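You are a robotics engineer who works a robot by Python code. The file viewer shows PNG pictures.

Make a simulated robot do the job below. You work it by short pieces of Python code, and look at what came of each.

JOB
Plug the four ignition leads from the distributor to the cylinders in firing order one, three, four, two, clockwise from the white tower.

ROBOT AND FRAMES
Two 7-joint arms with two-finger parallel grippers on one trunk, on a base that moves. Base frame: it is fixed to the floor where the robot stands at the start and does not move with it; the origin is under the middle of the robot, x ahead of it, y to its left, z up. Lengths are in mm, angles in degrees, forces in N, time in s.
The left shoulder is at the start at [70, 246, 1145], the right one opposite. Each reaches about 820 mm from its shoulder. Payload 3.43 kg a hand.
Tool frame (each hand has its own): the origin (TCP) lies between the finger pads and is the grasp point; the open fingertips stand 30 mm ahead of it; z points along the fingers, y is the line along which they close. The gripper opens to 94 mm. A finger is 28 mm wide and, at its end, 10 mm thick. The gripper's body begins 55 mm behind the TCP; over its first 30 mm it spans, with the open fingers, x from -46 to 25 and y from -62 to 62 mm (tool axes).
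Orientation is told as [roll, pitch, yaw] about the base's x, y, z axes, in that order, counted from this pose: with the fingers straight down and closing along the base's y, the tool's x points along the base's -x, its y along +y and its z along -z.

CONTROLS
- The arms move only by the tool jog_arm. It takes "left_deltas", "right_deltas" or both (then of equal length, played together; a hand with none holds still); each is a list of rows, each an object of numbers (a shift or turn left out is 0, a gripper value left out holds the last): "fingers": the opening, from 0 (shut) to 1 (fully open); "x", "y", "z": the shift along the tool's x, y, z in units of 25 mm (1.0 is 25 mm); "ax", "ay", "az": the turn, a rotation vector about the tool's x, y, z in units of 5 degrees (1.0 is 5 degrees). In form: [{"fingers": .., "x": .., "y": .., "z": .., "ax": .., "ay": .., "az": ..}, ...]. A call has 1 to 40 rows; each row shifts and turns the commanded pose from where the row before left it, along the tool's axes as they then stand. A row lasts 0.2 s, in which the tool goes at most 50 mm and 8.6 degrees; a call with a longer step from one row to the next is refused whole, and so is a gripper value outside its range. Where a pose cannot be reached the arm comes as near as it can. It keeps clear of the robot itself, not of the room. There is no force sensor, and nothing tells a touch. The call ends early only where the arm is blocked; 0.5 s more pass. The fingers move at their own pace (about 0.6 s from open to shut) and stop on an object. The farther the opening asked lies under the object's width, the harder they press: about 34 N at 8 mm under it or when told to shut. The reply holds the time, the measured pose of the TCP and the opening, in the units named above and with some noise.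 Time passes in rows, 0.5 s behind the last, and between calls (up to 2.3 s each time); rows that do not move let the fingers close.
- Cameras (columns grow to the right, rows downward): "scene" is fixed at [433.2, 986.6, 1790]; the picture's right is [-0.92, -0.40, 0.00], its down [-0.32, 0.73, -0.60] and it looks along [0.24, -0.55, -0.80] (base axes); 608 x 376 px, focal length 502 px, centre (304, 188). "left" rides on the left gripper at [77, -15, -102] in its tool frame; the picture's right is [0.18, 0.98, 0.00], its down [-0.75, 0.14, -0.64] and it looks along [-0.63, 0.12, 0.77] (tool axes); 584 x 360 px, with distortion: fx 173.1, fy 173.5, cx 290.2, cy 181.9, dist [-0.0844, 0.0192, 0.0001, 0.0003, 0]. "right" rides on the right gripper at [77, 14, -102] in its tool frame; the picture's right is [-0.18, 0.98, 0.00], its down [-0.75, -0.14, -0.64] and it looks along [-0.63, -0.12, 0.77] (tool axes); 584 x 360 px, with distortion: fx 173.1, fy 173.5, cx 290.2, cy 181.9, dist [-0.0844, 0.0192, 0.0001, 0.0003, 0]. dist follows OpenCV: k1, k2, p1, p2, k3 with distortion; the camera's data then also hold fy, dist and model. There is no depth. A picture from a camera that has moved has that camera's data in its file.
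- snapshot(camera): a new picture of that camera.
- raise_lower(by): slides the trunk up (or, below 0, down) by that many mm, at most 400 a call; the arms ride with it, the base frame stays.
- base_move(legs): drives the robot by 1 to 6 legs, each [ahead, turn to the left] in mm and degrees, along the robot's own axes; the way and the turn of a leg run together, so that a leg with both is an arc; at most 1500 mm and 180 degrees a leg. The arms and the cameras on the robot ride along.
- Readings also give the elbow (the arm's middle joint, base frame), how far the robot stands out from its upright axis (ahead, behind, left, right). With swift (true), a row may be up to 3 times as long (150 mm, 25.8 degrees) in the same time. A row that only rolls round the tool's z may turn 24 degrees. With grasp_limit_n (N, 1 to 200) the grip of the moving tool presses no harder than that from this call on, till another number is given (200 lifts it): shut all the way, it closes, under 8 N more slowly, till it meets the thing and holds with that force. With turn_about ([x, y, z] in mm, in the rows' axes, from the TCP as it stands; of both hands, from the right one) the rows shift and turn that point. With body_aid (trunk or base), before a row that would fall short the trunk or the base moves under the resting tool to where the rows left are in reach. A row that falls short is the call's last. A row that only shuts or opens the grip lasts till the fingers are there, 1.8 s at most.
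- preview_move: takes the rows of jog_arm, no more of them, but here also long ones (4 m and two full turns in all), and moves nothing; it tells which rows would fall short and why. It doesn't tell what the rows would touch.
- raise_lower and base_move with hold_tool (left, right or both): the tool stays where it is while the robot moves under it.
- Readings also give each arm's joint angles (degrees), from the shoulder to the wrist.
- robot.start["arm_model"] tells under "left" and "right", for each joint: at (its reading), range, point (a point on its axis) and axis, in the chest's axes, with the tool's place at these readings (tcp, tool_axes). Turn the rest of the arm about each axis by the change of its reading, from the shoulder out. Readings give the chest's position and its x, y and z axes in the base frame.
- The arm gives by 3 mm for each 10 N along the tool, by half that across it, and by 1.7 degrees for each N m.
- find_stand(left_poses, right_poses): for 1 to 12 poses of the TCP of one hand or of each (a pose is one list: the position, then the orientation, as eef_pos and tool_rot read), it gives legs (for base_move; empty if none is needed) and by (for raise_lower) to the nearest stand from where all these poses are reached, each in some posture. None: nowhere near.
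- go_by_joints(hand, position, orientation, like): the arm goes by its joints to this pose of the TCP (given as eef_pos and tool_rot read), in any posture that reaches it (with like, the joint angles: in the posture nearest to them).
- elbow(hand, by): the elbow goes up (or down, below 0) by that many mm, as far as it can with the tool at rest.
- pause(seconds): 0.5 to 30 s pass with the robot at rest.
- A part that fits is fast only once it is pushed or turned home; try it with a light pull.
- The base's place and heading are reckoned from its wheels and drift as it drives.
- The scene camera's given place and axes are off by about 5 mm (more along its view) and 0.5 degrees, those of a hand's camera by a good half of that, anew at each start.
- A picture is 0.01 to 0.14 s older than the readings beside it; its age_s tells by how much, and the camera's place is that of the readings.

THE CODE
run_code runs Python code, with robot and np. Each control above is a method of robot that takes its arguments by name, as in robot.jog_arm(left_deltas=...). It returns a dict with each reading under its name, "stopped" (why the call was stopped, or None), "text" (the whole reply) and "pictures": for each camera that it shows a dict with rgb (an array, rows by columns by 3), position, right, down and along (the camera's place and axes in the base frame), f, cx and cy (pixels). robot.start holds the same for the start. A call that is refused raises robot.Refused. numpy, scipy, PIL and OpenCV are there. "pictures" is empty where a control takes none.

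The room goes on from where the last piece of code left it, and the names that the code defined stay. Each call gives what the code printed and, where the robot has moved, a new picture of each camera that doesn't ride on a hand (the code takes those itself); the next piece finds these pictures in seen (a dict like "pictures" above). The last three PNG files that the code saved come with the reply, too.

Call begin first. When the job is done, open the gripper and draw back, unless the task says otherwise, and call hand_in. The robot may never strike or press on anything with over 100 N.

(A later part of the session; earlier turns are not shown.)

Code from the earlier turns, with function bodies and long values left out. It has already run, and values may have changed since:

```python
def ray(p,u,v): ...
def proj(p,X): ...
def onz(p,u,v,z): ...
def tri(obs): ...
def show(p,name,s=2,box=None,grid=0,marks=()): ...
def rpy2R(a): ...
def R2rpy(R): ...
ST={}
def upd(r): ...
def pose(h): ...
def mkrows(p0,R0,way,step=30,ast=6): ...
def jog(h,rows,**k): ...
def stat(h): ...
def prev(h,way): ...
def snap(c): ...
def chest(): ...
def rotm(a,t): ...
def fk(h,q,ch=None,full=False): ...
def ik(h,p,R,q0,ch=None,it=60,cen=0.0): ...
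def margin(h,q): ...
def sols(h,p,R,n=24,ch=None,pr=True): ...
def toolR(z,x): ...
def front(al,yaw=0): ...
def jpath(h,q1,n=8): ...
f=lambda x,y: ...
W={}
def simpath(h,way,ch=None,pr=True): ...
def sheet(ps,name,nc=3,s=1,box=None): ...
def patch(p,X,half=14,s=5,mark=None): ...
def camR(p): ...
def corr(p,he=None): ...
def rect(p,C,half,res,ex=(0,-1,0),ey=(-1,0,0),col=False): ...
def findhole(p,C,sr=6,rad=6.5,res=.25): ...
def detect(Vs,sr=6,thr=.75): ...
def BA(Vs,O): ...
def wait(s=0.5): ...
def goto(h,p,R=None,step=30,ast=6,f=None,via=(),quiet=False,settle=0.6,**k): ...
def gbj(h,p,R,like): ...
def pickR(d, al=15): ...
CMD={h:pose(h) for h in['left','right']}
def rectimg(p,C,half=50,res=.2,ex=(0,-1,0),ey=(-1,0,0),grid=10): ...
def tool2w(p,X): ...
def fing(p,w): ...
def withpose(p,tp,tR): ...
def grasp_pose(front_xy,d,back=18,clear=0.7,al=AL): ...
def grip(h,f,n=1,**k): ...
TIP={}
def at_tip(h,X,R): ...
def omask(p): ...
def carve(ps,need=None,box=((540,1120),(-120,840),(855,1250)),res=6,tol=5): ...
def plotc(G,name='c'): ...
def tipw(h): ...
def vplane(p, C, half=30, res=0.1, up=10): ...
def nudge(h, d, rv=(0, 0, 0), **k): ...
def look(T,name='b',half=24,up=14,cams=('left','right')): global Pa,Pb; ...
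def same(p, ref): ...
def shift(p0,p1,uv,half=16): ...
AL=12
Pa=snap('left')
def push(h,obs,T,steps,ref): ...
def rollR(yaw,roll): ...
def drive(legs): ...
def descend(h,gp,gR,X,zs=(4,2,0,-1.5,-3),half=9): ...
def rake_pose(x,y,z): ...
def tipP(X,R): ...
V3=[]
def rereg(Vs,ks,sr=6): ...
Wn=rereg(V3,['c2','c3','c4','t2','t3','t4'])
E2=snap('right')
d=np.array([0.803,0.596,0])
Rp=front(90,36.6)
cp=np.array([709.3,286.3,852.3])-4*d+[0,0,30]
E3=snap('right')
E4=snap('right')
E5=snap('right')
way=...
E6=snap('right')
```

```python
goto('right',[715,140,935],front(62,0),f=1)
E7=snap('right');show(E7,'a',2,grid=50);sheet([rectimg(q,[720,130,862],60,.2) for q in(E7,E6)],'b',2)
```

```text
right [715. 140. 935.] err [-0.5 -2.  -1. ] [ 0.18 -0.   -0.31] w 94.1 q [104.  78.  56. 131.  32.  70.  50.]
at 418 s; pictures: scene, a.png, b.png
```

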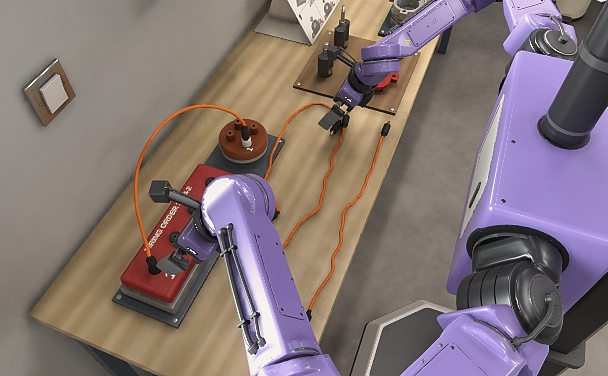

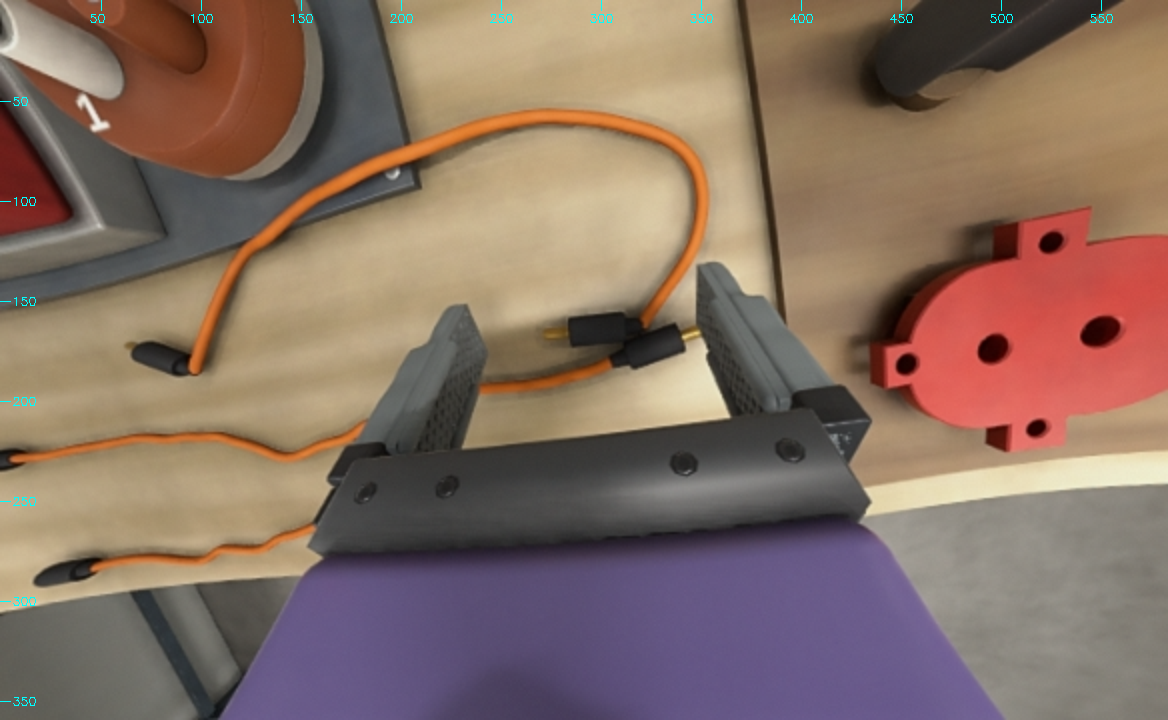

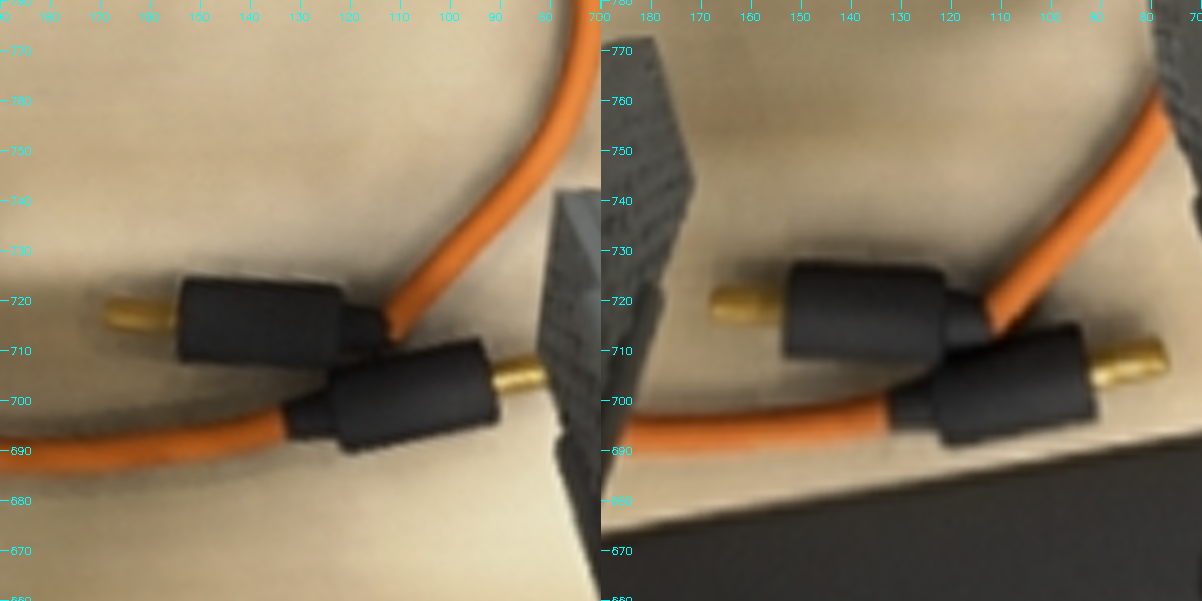

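```python
Rp=front(90,138);cp=np.array([740,90,851.3+30])
way=[([730,120,940],front(85,60)),(cp+[0,0,35],Rp)]
if simpath('right',way+[(cp,Rp),(cp+[45,15,3],Rp)]): goto('right',*way[-1],via=way[:-1],f=0.25,ast=7)
E8=snap('right');sheet([rectimg(E8,[740,95,857],45,.18)],'b',1)
```

```text
[730. 120. 940.] True 16 [109.  68.  56. 111.  70.  80. -39.] el [ 472.  -95. 1230.]
[740.  90. 916.] True 34 [ 109.   65.   52.  105.   70.   80. -120.] el [ 484.  -88. 1232.]
[740.  90. 881.] True 42 [ 104.   63.   51.  102.   70.   75. -118.] el [ 494.  -82. 1221.]
[785. 105. 884.] True 51 [ 101.   54.   54.   92.   76.   75. -121.] el [ 528.  -54. 1222.]
right [740.   90.  916.3] err [-0.9 -0.8  0.2] [ 0.16 -0.28 -0.3 ] w 23.4 q [ 112.   64.   48.  105.   71.   78. -120.]
at 423 s; pictures: scene, b.png
```

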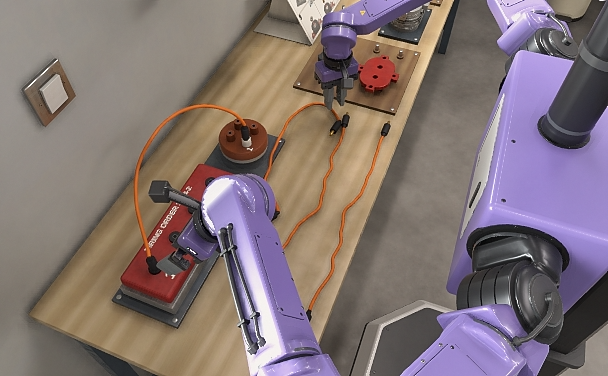

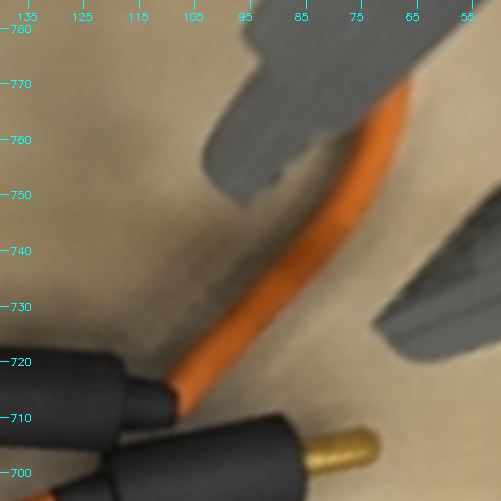

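```python
cp=np.array([743,85,851.0+30])
goto('right',cp,Rp,step=8)
grip('right',0,grasp_limit_n=15)
goto('right',cp+[48,22,2],Rp,step=6)
grip('right',0.25,grasp_limit_n=200)
ims=[snap('scene')]
goto('right',cp+[48,22,55],Rp,step=10)
goto('right',[750,150,935],front(62,0),f=1,ast=7,via=[([770,130,945],front(85,60))])
E9=snap('right');show(E9,'a',2,grid=50);sheet([rectimg(E9,[750,140,862],50,.16)],'b',1)
```

```text
right [743.  85. 881.] err [-1.  -1.1 -1.6] [ 0.16 -0.28 -0.3 ] w 23.4 q [ 106.   62.   48.  102.   72.   72. -118.]
right width 6.0
right [791. 107. 883.] err [-0.5 -1.2 -0.8] [ 0.22 -0.2  -0.3 ] w 6.0 q [ 102.   53.   52.   90.   78.   72. -121.]
right width 23.0
right [791. 107. 936.] err [-0.8 -0.9  0.5] [ 0.22 -0.2  -0.3 ] w 23.0 q [ 109.   55.   52.   94.   77.   80. -124.]
right [750. 150. 935.] err [-0.9 -1.8 -1.2] [-0.09 -0.2  -0.25] w 94.5 q [103.  70.  58. 124.  36.  68.  51.]
at 439 s; pictures: scene, a.png, b.png
```

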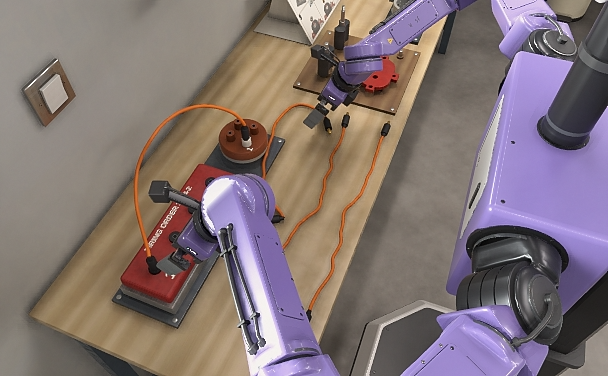

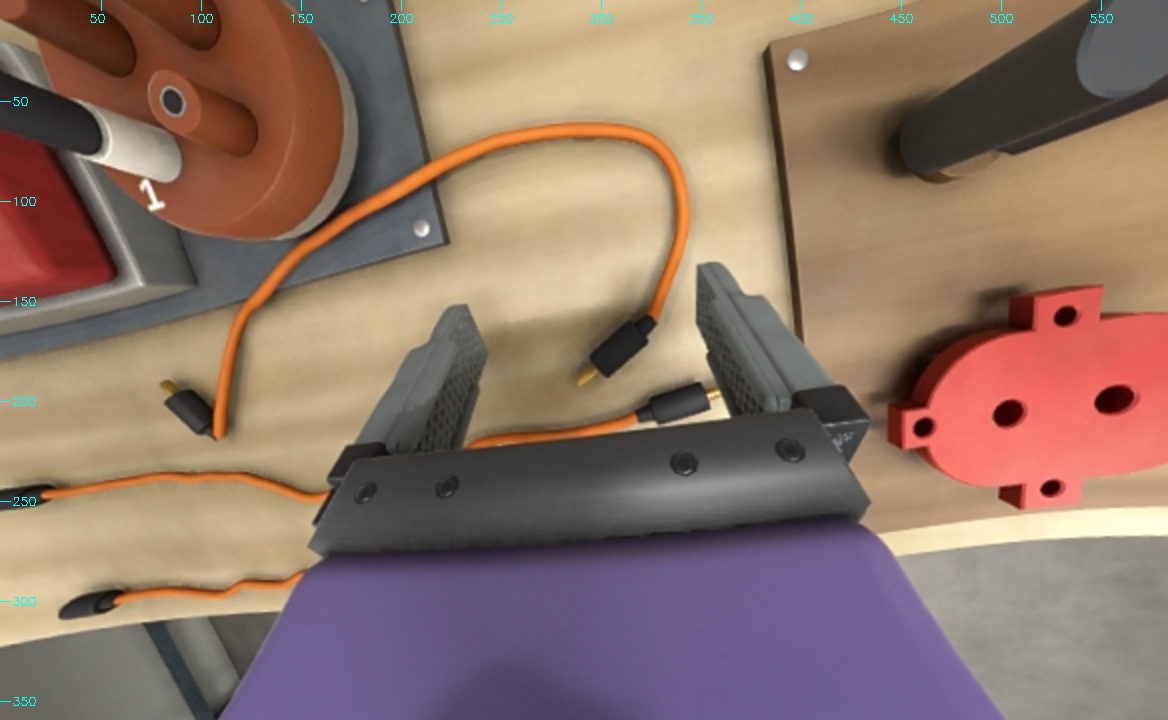

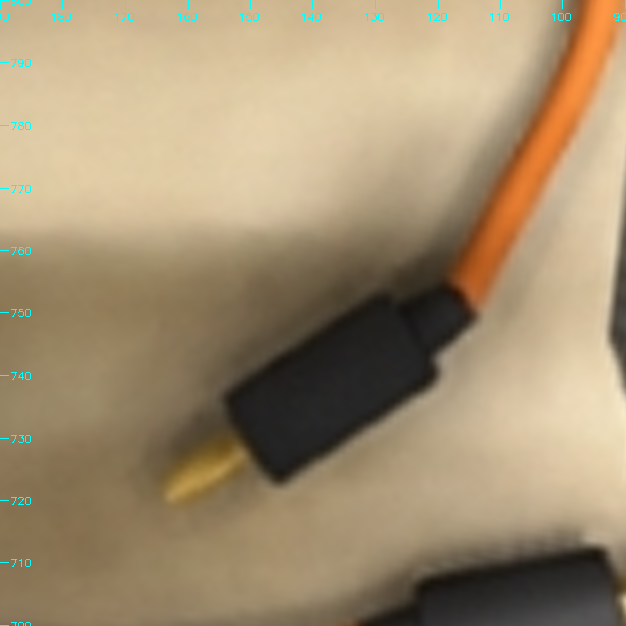

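```python
TIP0=TIP['left'].copy()
gp,gR=grasp_pose([729.3,150],[-0.55,0.835],back=18.5,al=AL)
way=[([745,135,945],front(90,-40)),(gp+[0,0,28],gR)]
if simpath('right',way+[(gp,gR)]): goto('right',*way[-1],via=way[:-1],f=0.29)
Q=snap('right');sheet([rectimg(Q,[740,135,861],40,.16)],'b',1)
Q5=descend('right',gp,gR,[729.3,150,861],zs=(4,2,0.5,-1,-2.5))
sheet([Q,Q5],'a',2,6,(235,105,345,205))
```

```text
[745. 135. 945.] True 24 [102.  62.  65. 106.  65.  89.  60.] el [ 500.  -77. 1223.]
[743. 129. 911.] True 42 [94. 63. 68. 98. 78. 84. 67.] el [ 499.  -79. 1203.]
[743. 129. 883.] True 48 [91. 61. 67. 96. 78. 80. 68.] el [ 504.  -75. 1193.]
right [742.9 129.3 911.3] err [-1.31 -0.34  0.34] [-0.04 -0.49 -0.25] w 27.1 q [92. 63. 70. 99. 77. 84. 68.]
4 err [ 0.09 -0.74 -0.26] moved fraction 1.00
2 err [-2.21 -0.84 -0.66] moved fraction 1.09
0.5 err [-1.31 -0.24 -0.66] moved fraction 0.87
-1 err [-1.21 -0.74 -1.06] moved fraction 0.55
-2.5 err [-1.11 -0.74  0.34] moved fraction 0.02
at 449 s; pictures: scene, b.png, a.png
```

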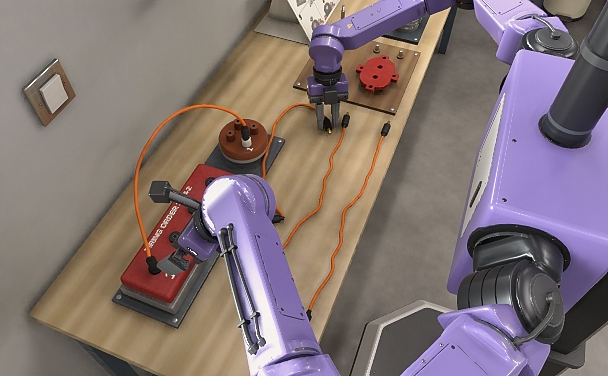

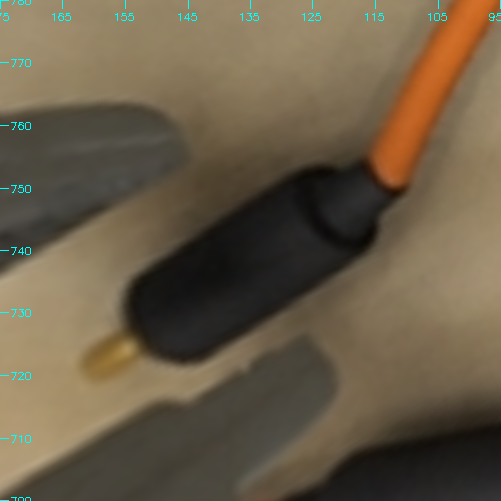

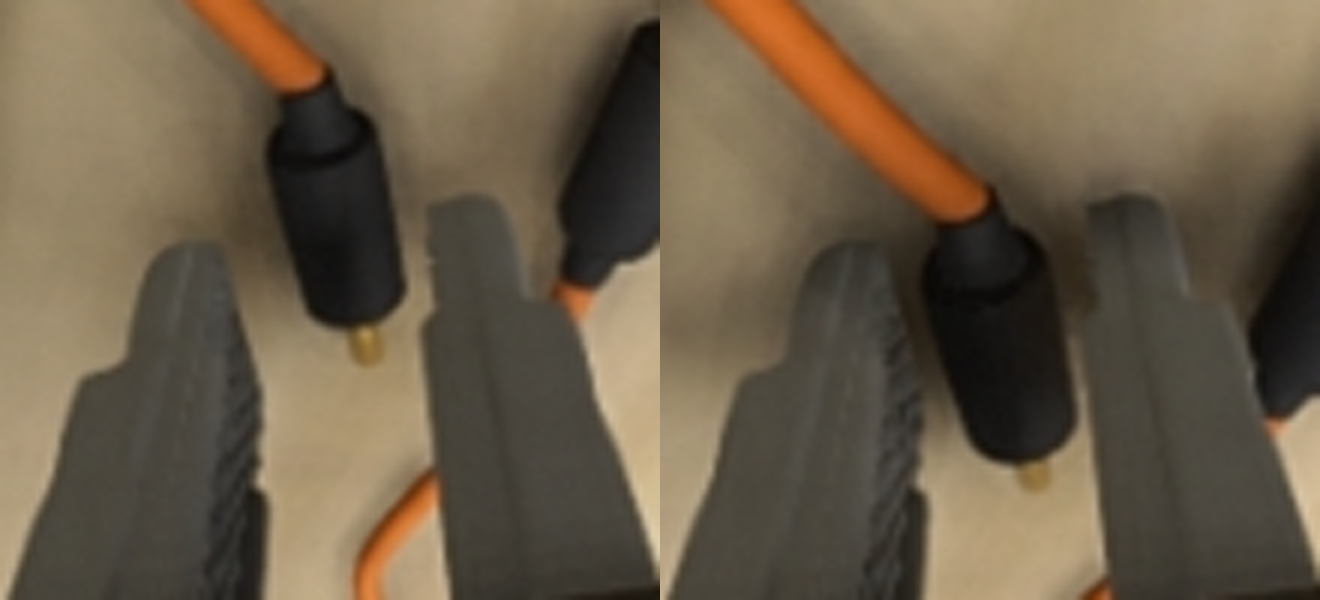

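```python
goto('right',gp+[0,0,-0.2],gR)
grip('right',0);Q6=snap('right')
TIP['right']=TIP0.copy()
Ri=front(AL,92)
way=[(gp+[0,0,30],gR),([770,140,945],front(100,0)),([790,150,975],front(95,92)),([840,210,1010],front(50,92)),(at_tip('right',W['t3']+[-10,-45,45],Ri),Ri),(at_tip('right',W['t3']+[0,0,25],Ri),Ri)]
if simpath('right',way): goto('right',*way[-1],via=way[:-1],step=14,ast=4)
Q7=snap('right');show(Q7,'a',2.5,grid=50);sheet([Q6,Q7],'b',2,6,(235,105,345,205))
```

```text
right [742.9 129.3 883.1] err [-1.11 -0.74 -1.86] [-0.06 -0.27 -0.21] w 26.9 q [89. 62. 69. 97. 77. 80. 68.]
right width 15.5
[743. 129. 913.] True 46 [93. 63. 69. 98. 77. 84. 67.] el [ 499.  -80. 1203.]
[770. 140. 945.] True 48 [101.  52.  64.  91.  74.  96.   9.] el [ 539.  -43. 1231.]
[790. 150. 975.] True 49 [109.  50.  59.  95.  70.  91. -74.] el [ 539.  -37. 1257.]
[ 840.  210. 1010.] True 52 [ 91.  52.  81.  78. 109.  79. -97.] el [ 539.  -44. 1203.]
[ 896.  256. 1025.] True 32 [  72.   35.  100.   45.  132.   92. -126.] el [ 577.   25. 1132.]
[ 906.  301. 1005.] True 33 [  70.   27.  102.   38.  131.   91. -126.] el [ 590.   64. 1120.]
right [ 906.3  300.7 1005.1] err [-0.34 -2.12 -0.28] [-0.09 -0.15 -0.28] w 15.5 q [  72.   28.   96.   39.  137.   89. -128.]
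at 467 s; pictures: scene, a.png, b.png
```

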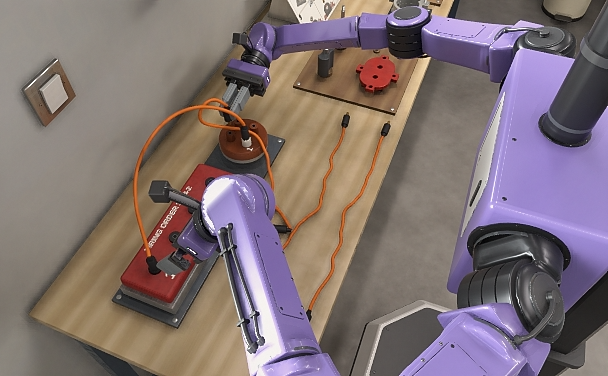

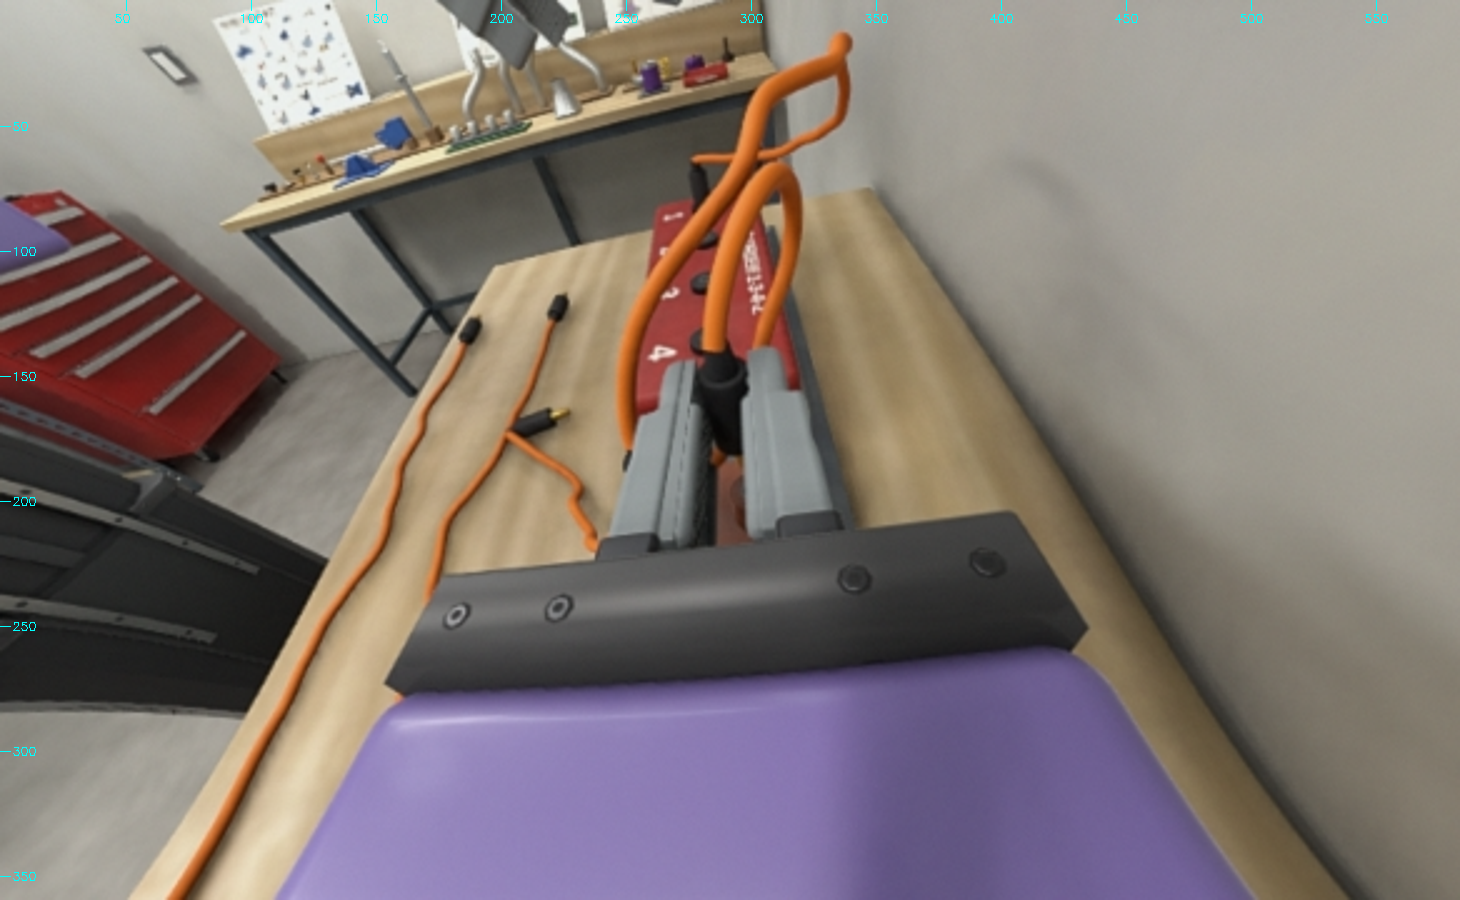

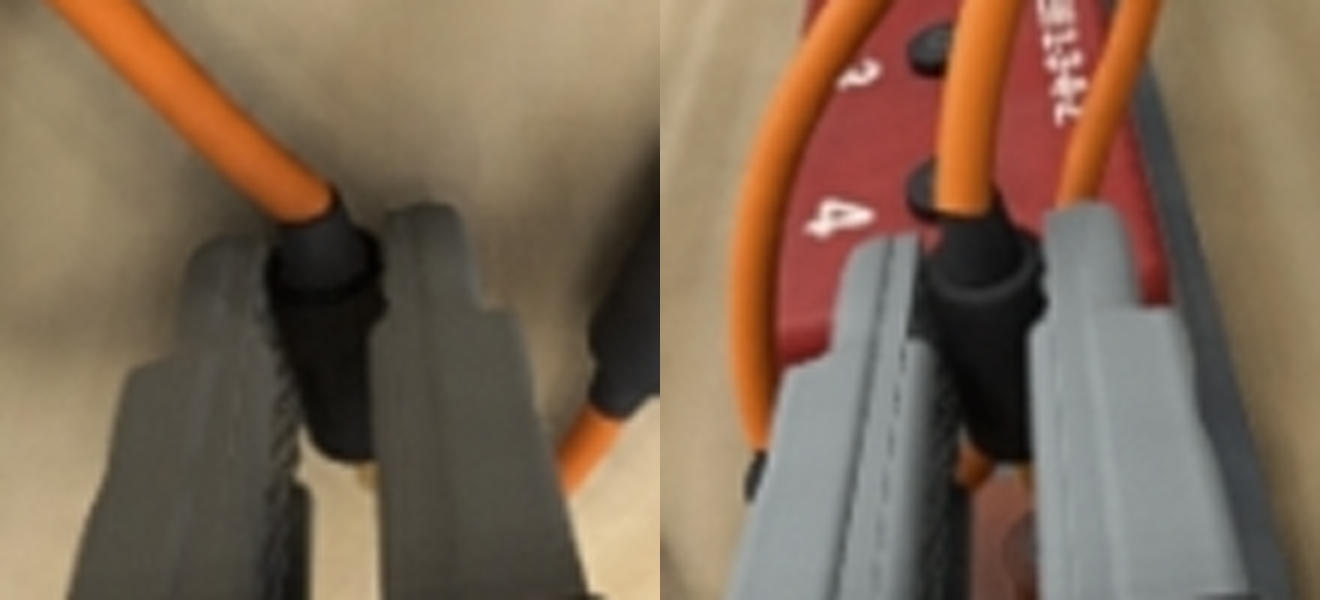

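```python
way=[([750,520,1050],front(40,0)),([780,400,955],front(25,-15))]
if simpath('left',way): goto('left',*way[-1],via=way[:-1],step=25,ast=4,f=0.2)
look(W['t3'],half=35,up=25);show(Pa,'a',4,(200,0,500,170))
show(snap('scene'),'c',6,(170,70,310,200))
```

```text
[ 750.  520. 1050.] True 16 [111.  39.  63. 127.  19.  82.  75.] el [ 514.  824. 1282.]
[780. 400. 955.] True 21 [ 91.  19.  60. 109. -15.  76.  89.] el [ 573.  736. 1198.]
left [780. 400. 955.] err [-1.8  0.1 -0.1] [ 0.15  0.06 -0.03] w 18.8 q [ 95.  17.  56. 109. -13.  76.  93.]
right in picture = [-0.49 -0.87  0.  ] cam [ 720.12  429.62 1067.26]
right in picture = [0.99 0.14 0.  ] cam [ 920.32  217.   1100.07]
at 471 s; pictures: scene, b.png, a.png, c.png
```

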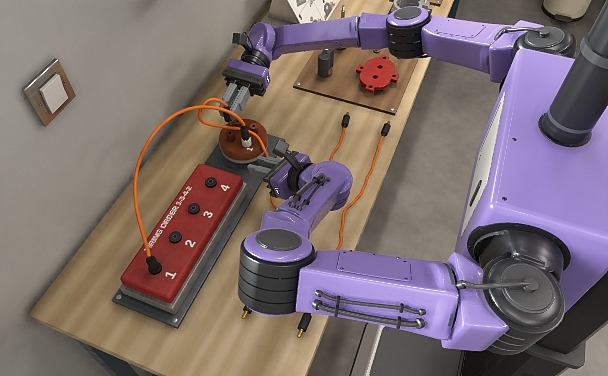

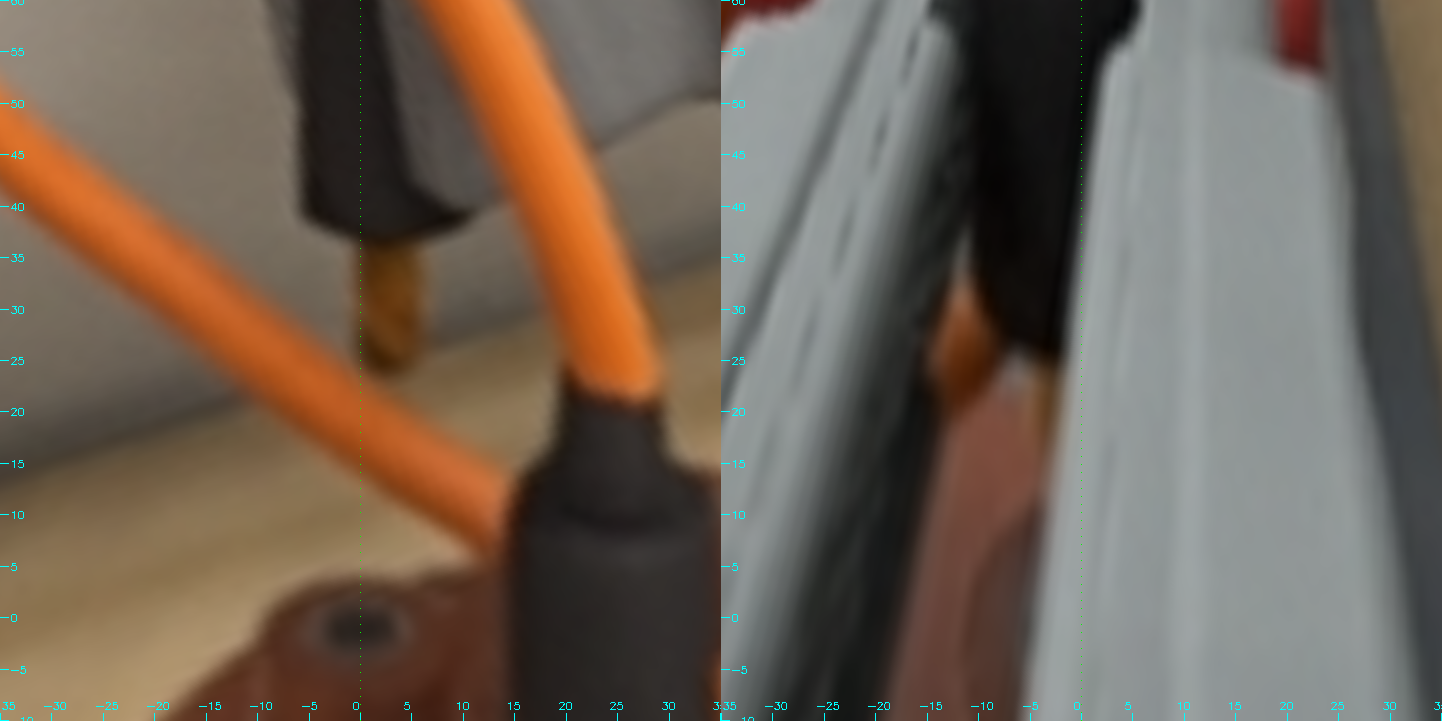

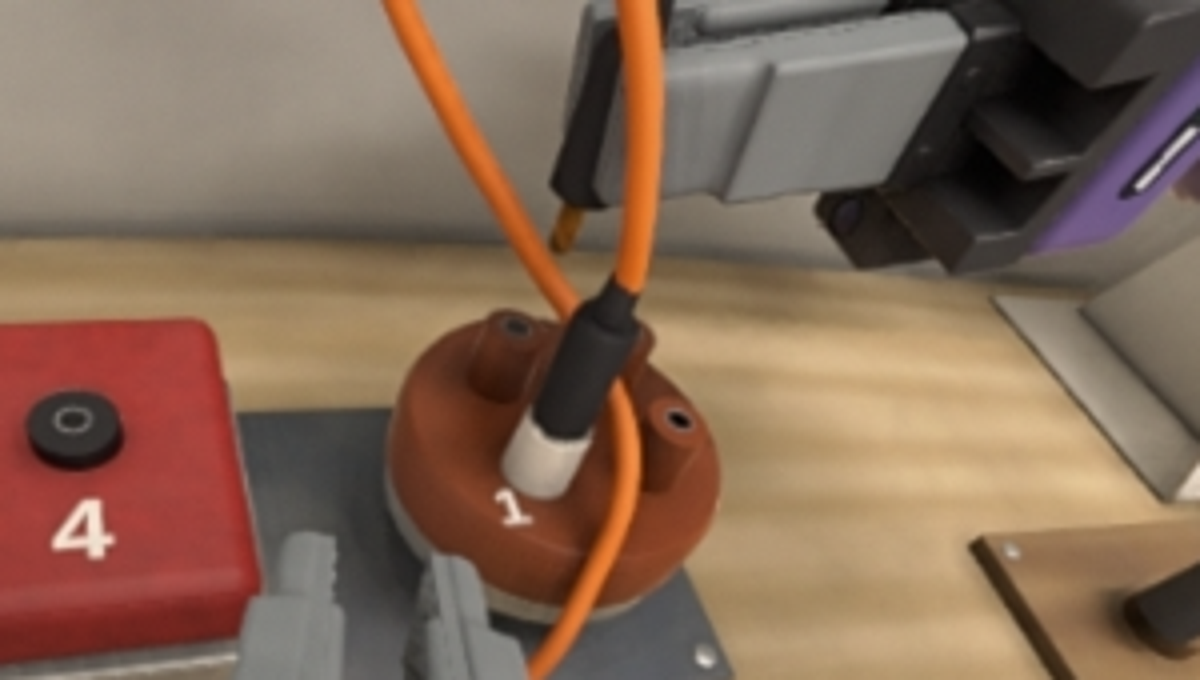

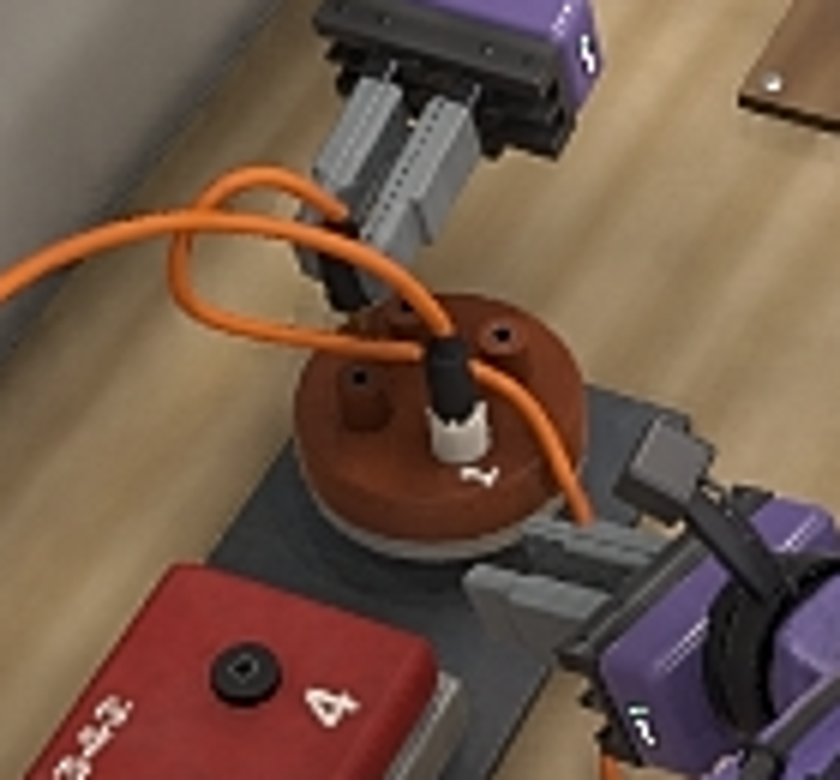

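```python
nudge('right',[0.2,3.0,0]);look(W['t3'],'c',half=35,up=25)
RT3=(CMD['right'][0].copy(),CMD['right'][1].copy());RT3read=pose('right')[0]
way=[([750,440,985],front(45,-10)),([725,450,945],front(65,-10))]
if simpath('left',way): goto('left',*way[-1],via=way[:-1],step=15,ast=4,f=0.9)
F1=snap('left');show(F1,'a',2,grid=50);sheet([rectimg(F1,[725,450,861],50,.16)],'b',1)
```

```text
right [ 906.5  303.7 1005.1] err [-0.74 -2.62 -0.98] [ 0.01 -0.17 -0.38] w 15.5 q [  72.   28.   96.   39.  137.   89. -127.]
right in picture = [-0.49 -0.87  0.  ] cam [ 720.22  429.62 1067.26]
right in picture = [0.99 0.14 0.  ] cam [ 920.61  219.9  1100.48]
[750. 440. 985.] True 27 [103.  26.  63. 117.  21.  73.  77.] el [ 558.  764. 1256.]
[725. 450. 945.] True 30 [100.  25.  65. 111.  45.  72.  61.] el [ 560.  763. 1243.]
left [725. 450. 945.] err [-1.5 -0.6 -0.5] [ 0.27 -0.05  0.03] w 84.8 q [101.  24.  64. 111.  46.  71.  62.]
at 475 s; pictures: scene, c.png, a.png, b.png
```

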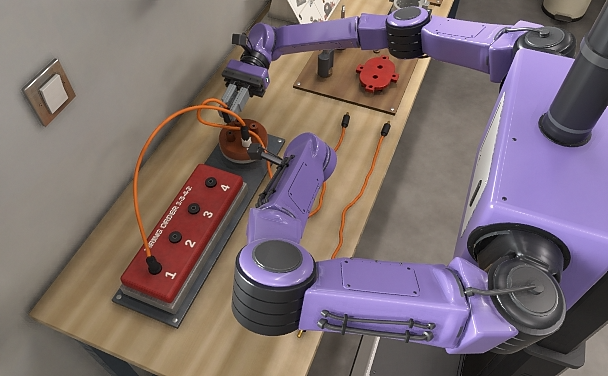

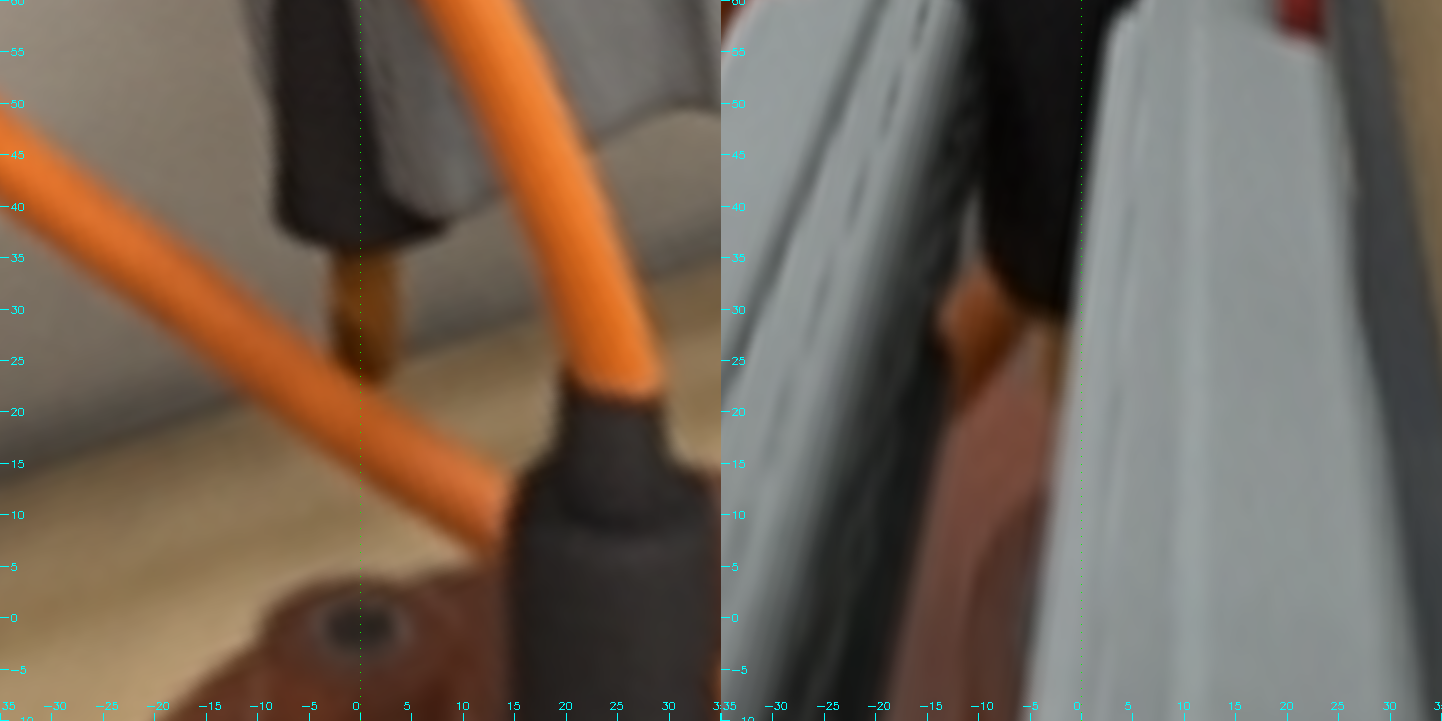

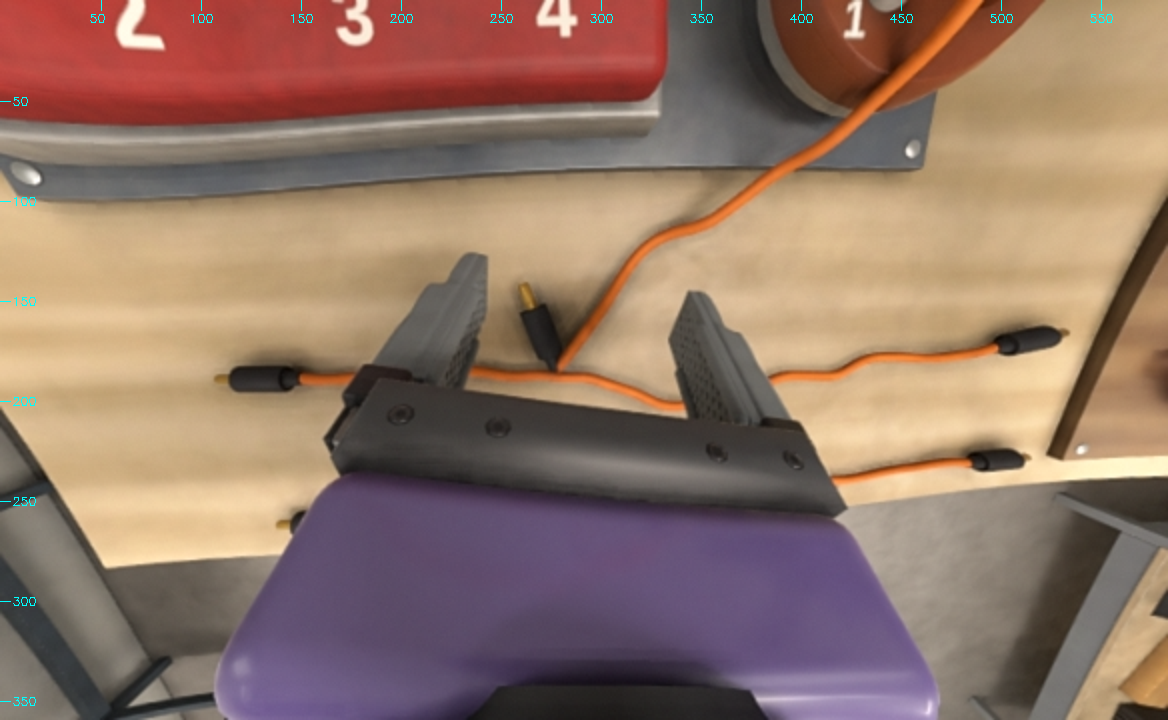

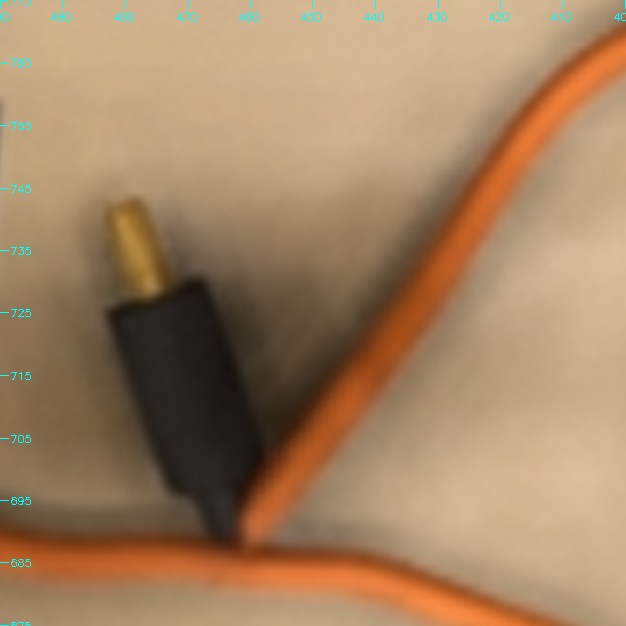

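```python
Rp=front(90,-35);cp=np.array([737,430,851.5+30])
way=[(cp+[0,0,35],Rp),(cp,Rp),(cp+[35,-25,3],Rp)]
if simpath('left',way): goto('left',*way[0],f=0.27)
F2=snap('left');sheet([rectimg(F2,[725,450,858],50,.2)],'b',1)
goto('left',cp,Rp,step=8)
grip('left',0,grasp_limit_n=15)
if ST['left_grip_width']>3:
    goto('left',cp+[35,-25,3],Rp,step=6)
grip('left',0.27,grasp_limit_n=200)
p,R=CMD['left'];goto('left',p+[0,0,55],R,step=10)
goto('left',[730,460,945],front(65,-10),f=0.9)
F3=snap('left');show(F3,'a',2,grid=50);sheet([rectimg(F3,[735,450,861],50,.16)],'c',1)
```

```text
[737. 430. 916.] True 35 [97. 12. 65. 85. 77. 80.  8.] el [ 581.  700. 1230.]
[737. 430. 882.] True 34 [93. 11. 64. 82. 75. 77.  9.] el [ 583.  695. 1208.]
[772. 405. 884.] True 27 [90.  4. 66. 68. 77. 80.  1.] el [ 587.  657. 1196.]
left [737.  430.  916.5] err [-1.1 -2.2 -1. ] [-0.36  0.01 -0.1 ] w 25.7 q [97. 12. 65. 85. 77. 79.  8.]
left [737.  430.  881.5] err [-0.6 -2.   0.2] [ 0.25  0.19 -0.  ] w 25.7 q [93. 11. 63. 82. 76. 77.  9.]
left width 6.1
left [772.  405.  884.5] err [-1.5 -2.5  1.3] [ 0.23  0.33 -0.  ] w 6.1 q [91.  3. 64. 68. 79. 80.  1.]
left width 25.4
left [772.  405.  939.5] err [-2.1 -1.1  1.7] [ 0.23  0.33 -0.1 ] w 25.4 q [97.  5. 66. 72. 80. 84.  0.]
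left [730. 460. 945.] err [-0.2 -2.   0.4] [-0.07  0.11 -0.24] w 84.3 q [103.  26.  63. 111.  48.  69.  62.]
at 491 s; pictures: scene, b.png, a.png, c.png
```

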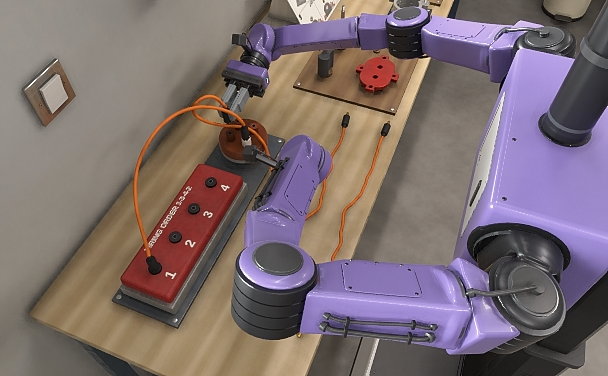

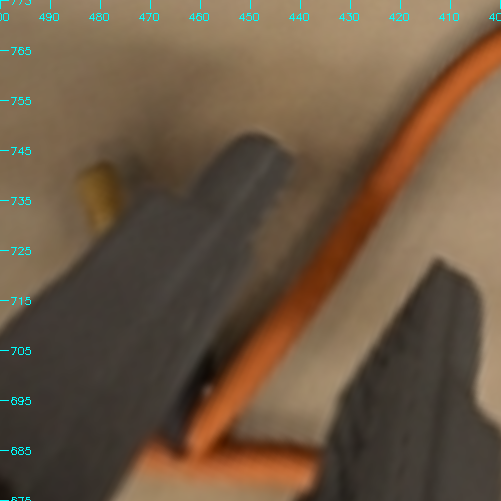

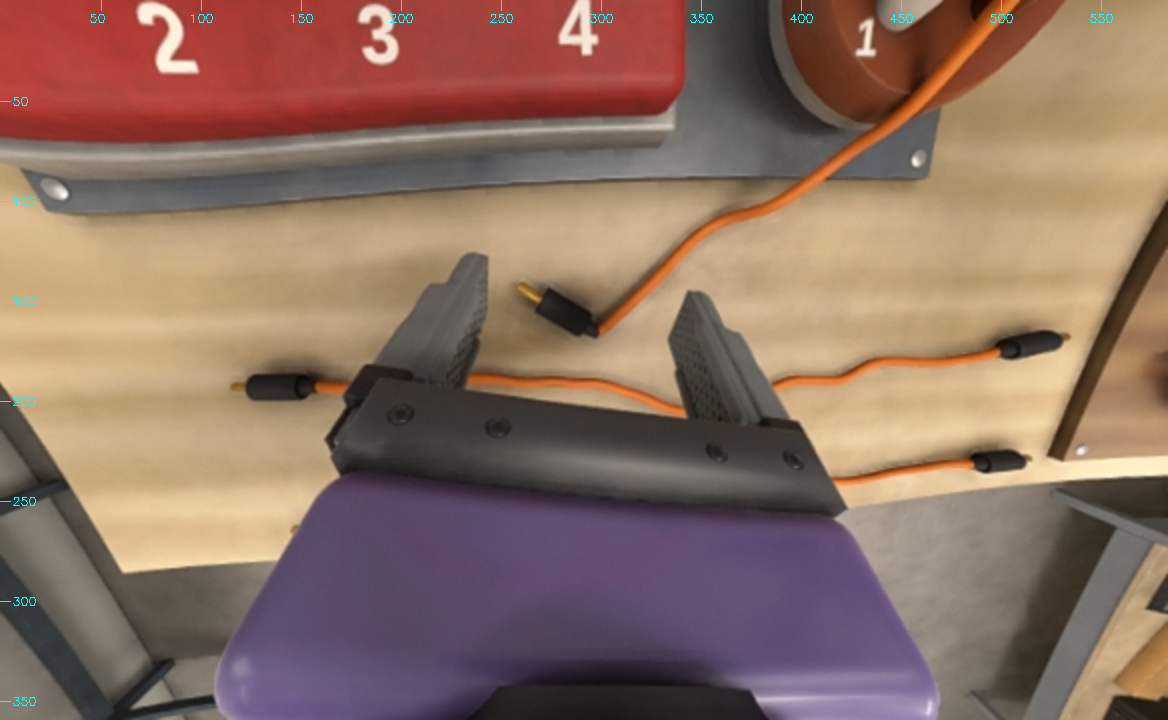

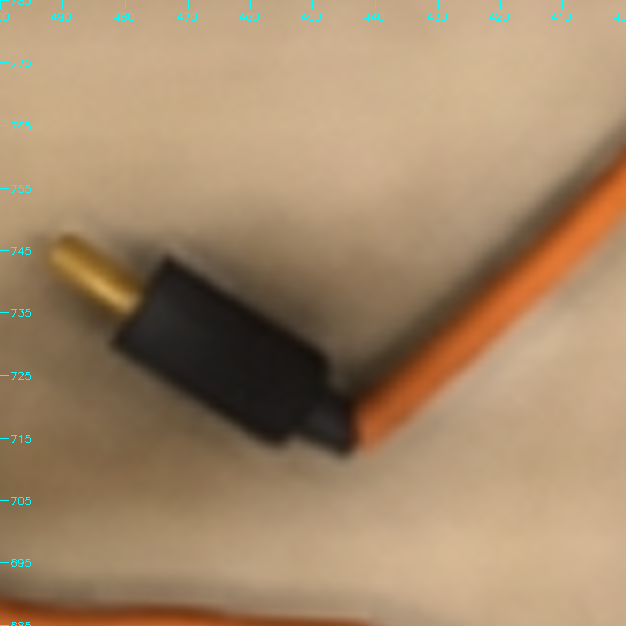

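```python
gp,gR=grasp_pose([736.7,477.8],[0.524,0.852],back=18.5,al=AL)
way=[([725,460,945],front(90,-70)),(gp+[0,0,28],gR)]
if simpath('left',way+[(gp,gR)]): goto('left',*way[-1],via=way[:-1],f=0.29)
Q=snap('left')
Q5=descend('left',gp,gR,[736.7,477.8,861],zs=(4,2,0.5,-1,-2.5))
sheet([Q,Q5],'a',2,6,(235,95,345,195))
```

```text
[725. 460. 945.] True 35 [103.  18.  63.  93.  80.  79. -27.] el [ 570.  730. 1260.]
[724. 457. 911.] True 34 [102.  11.  58.  92.  70.  81. -70.] el [ 580.  693. 1254.]
[724. 457. 883.] True 33 [ 98.  10.  58.  90.  67.  80. -69.] el [ 583.  690. 1234.]
left [723.7 456.7 911.3] err [ 0.16 -1.93 -0.26] [ 0.12 -0.19  0.17] w 26.9 q [107.   8.  54.  92.  76.  76. -68.]
4 err [-1.84 -0.13 -0.16] moved fraction 1.00
2 err [-1.54 -1.73  0.04] moved fraction 1.19
0.5 err [-1.84 -1.13  0.54] moved fraction 0.89
-1 err [-1.34 -0.33 -0.36] moved fraction 0.94
-2.5 err [-1.24 -0.63  0.74] moved fraction 0.48
at 502 s; pictures: scene, a.png
```

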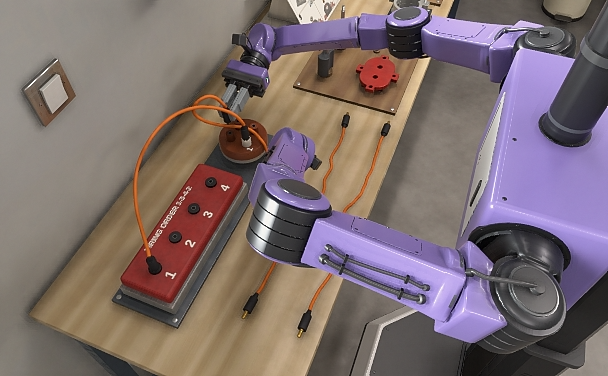

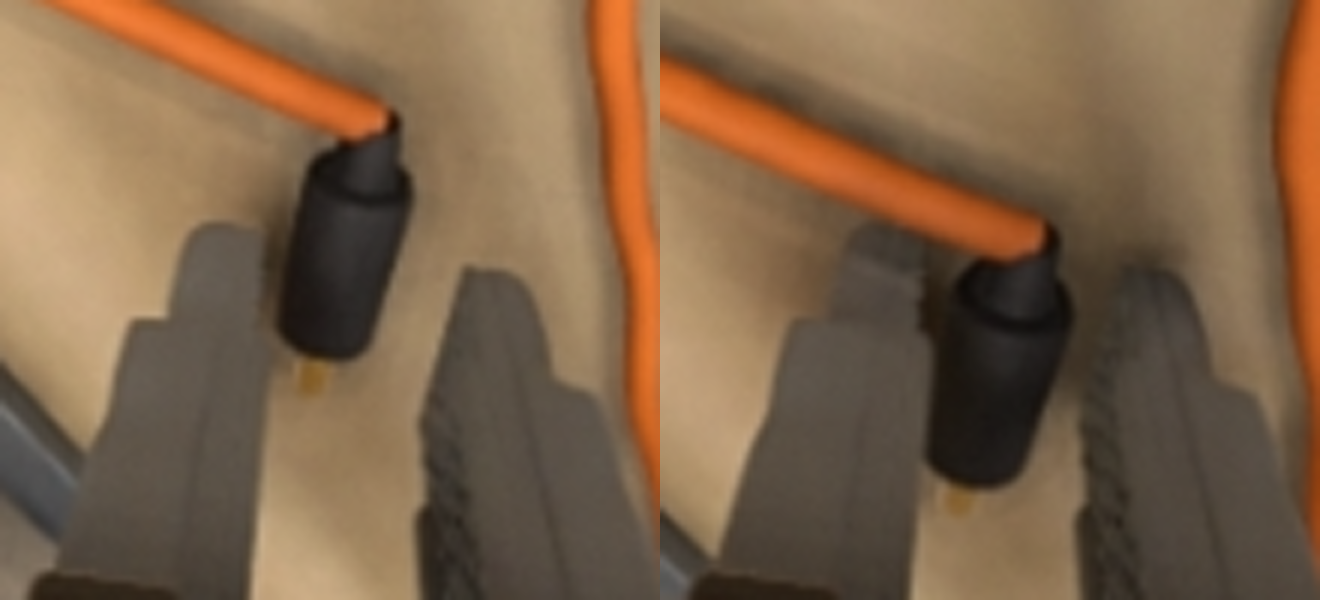

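```python
goto('left',gp+[0,0,-1.3],gR);grip('left',0);Q6=snap('left');TIP['left']=TIP0.copy()
goto('left',[725,470,1010],front(90,-120),via=[(gp+[0,0,40],gR)],step=14)
ims=[snap('scene')]
goto('right',RT3[0]+[0,-15,85],RT3[1],step=10)
way=[([745,540,1080],front(65,-100)),([770,620,1120],front(55,-50)),([790,670,1120],front(45,0))]
for w_ in way:
    if simpath('left',[w_]): goto('left',*w_,step=12,ast=4);ims.append(snap('scene'))
sheet(ims,'a',2,2.5,(100,30,380,300));show(snap('right'),'b',2)
```

```text
left [723.7 456.7 882. ] err [-1.24 -0.63 -0.46] [ 0.17 -0.1   0.19] w 26.8 q [103.   6.  52.  90.  75.  74. -66.]
left width 15.4
left [ 725.  470. 1010.] err [-0.3 -2.4  0.3] [ 0.4  -0.11  0.  ] w 15.4 q [114.  20.  62.  96.  88.  82. -81.]
right [ 906.5  288.7 1090.1] err [-0.94 -1.32 -0.88] [ 0.   -0.06 -0.09] w 15.5 q [  79.   35.   97.   49.  136.   88. -118.]
[ 745.  540. 1080.] True 47 [110.  43.  72.  95. 101.  84. -83.] el [ 505.  837. 1277.]
left [ 745.  540. 1080.] err [-2.4 -3.   1.2] [0.02 0.09 0.06] w 15.3 q [112.  43.  70.  96. 103.  82. -83.]
[ 770.  620. 1120.] True 35 [115.  63.  72. 109.  90.  66. -29.] el [ 428.  900. 1265.]
left [ 770.  620. 1120.] err [-2.4 -3.1  1.6] [ 0.29 -0.19  0.13] w 15.4 q [119.  62.  68. 110.  92.  64. -28.]
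[ 790.  670. 1120.] True 24 [119.  65.  66. 120.  44.  70.  42.] el [ 416.  905. 1270.]
left [ 790.  670. 1120.] err [-3.1 -1.3  1.5] [ 0.35 -0.2   0.15] w 15.4 q [124.  64.  61. 121.  45.  69.  44.]
at 521 s; pictures: scene, a.png, b.png
```

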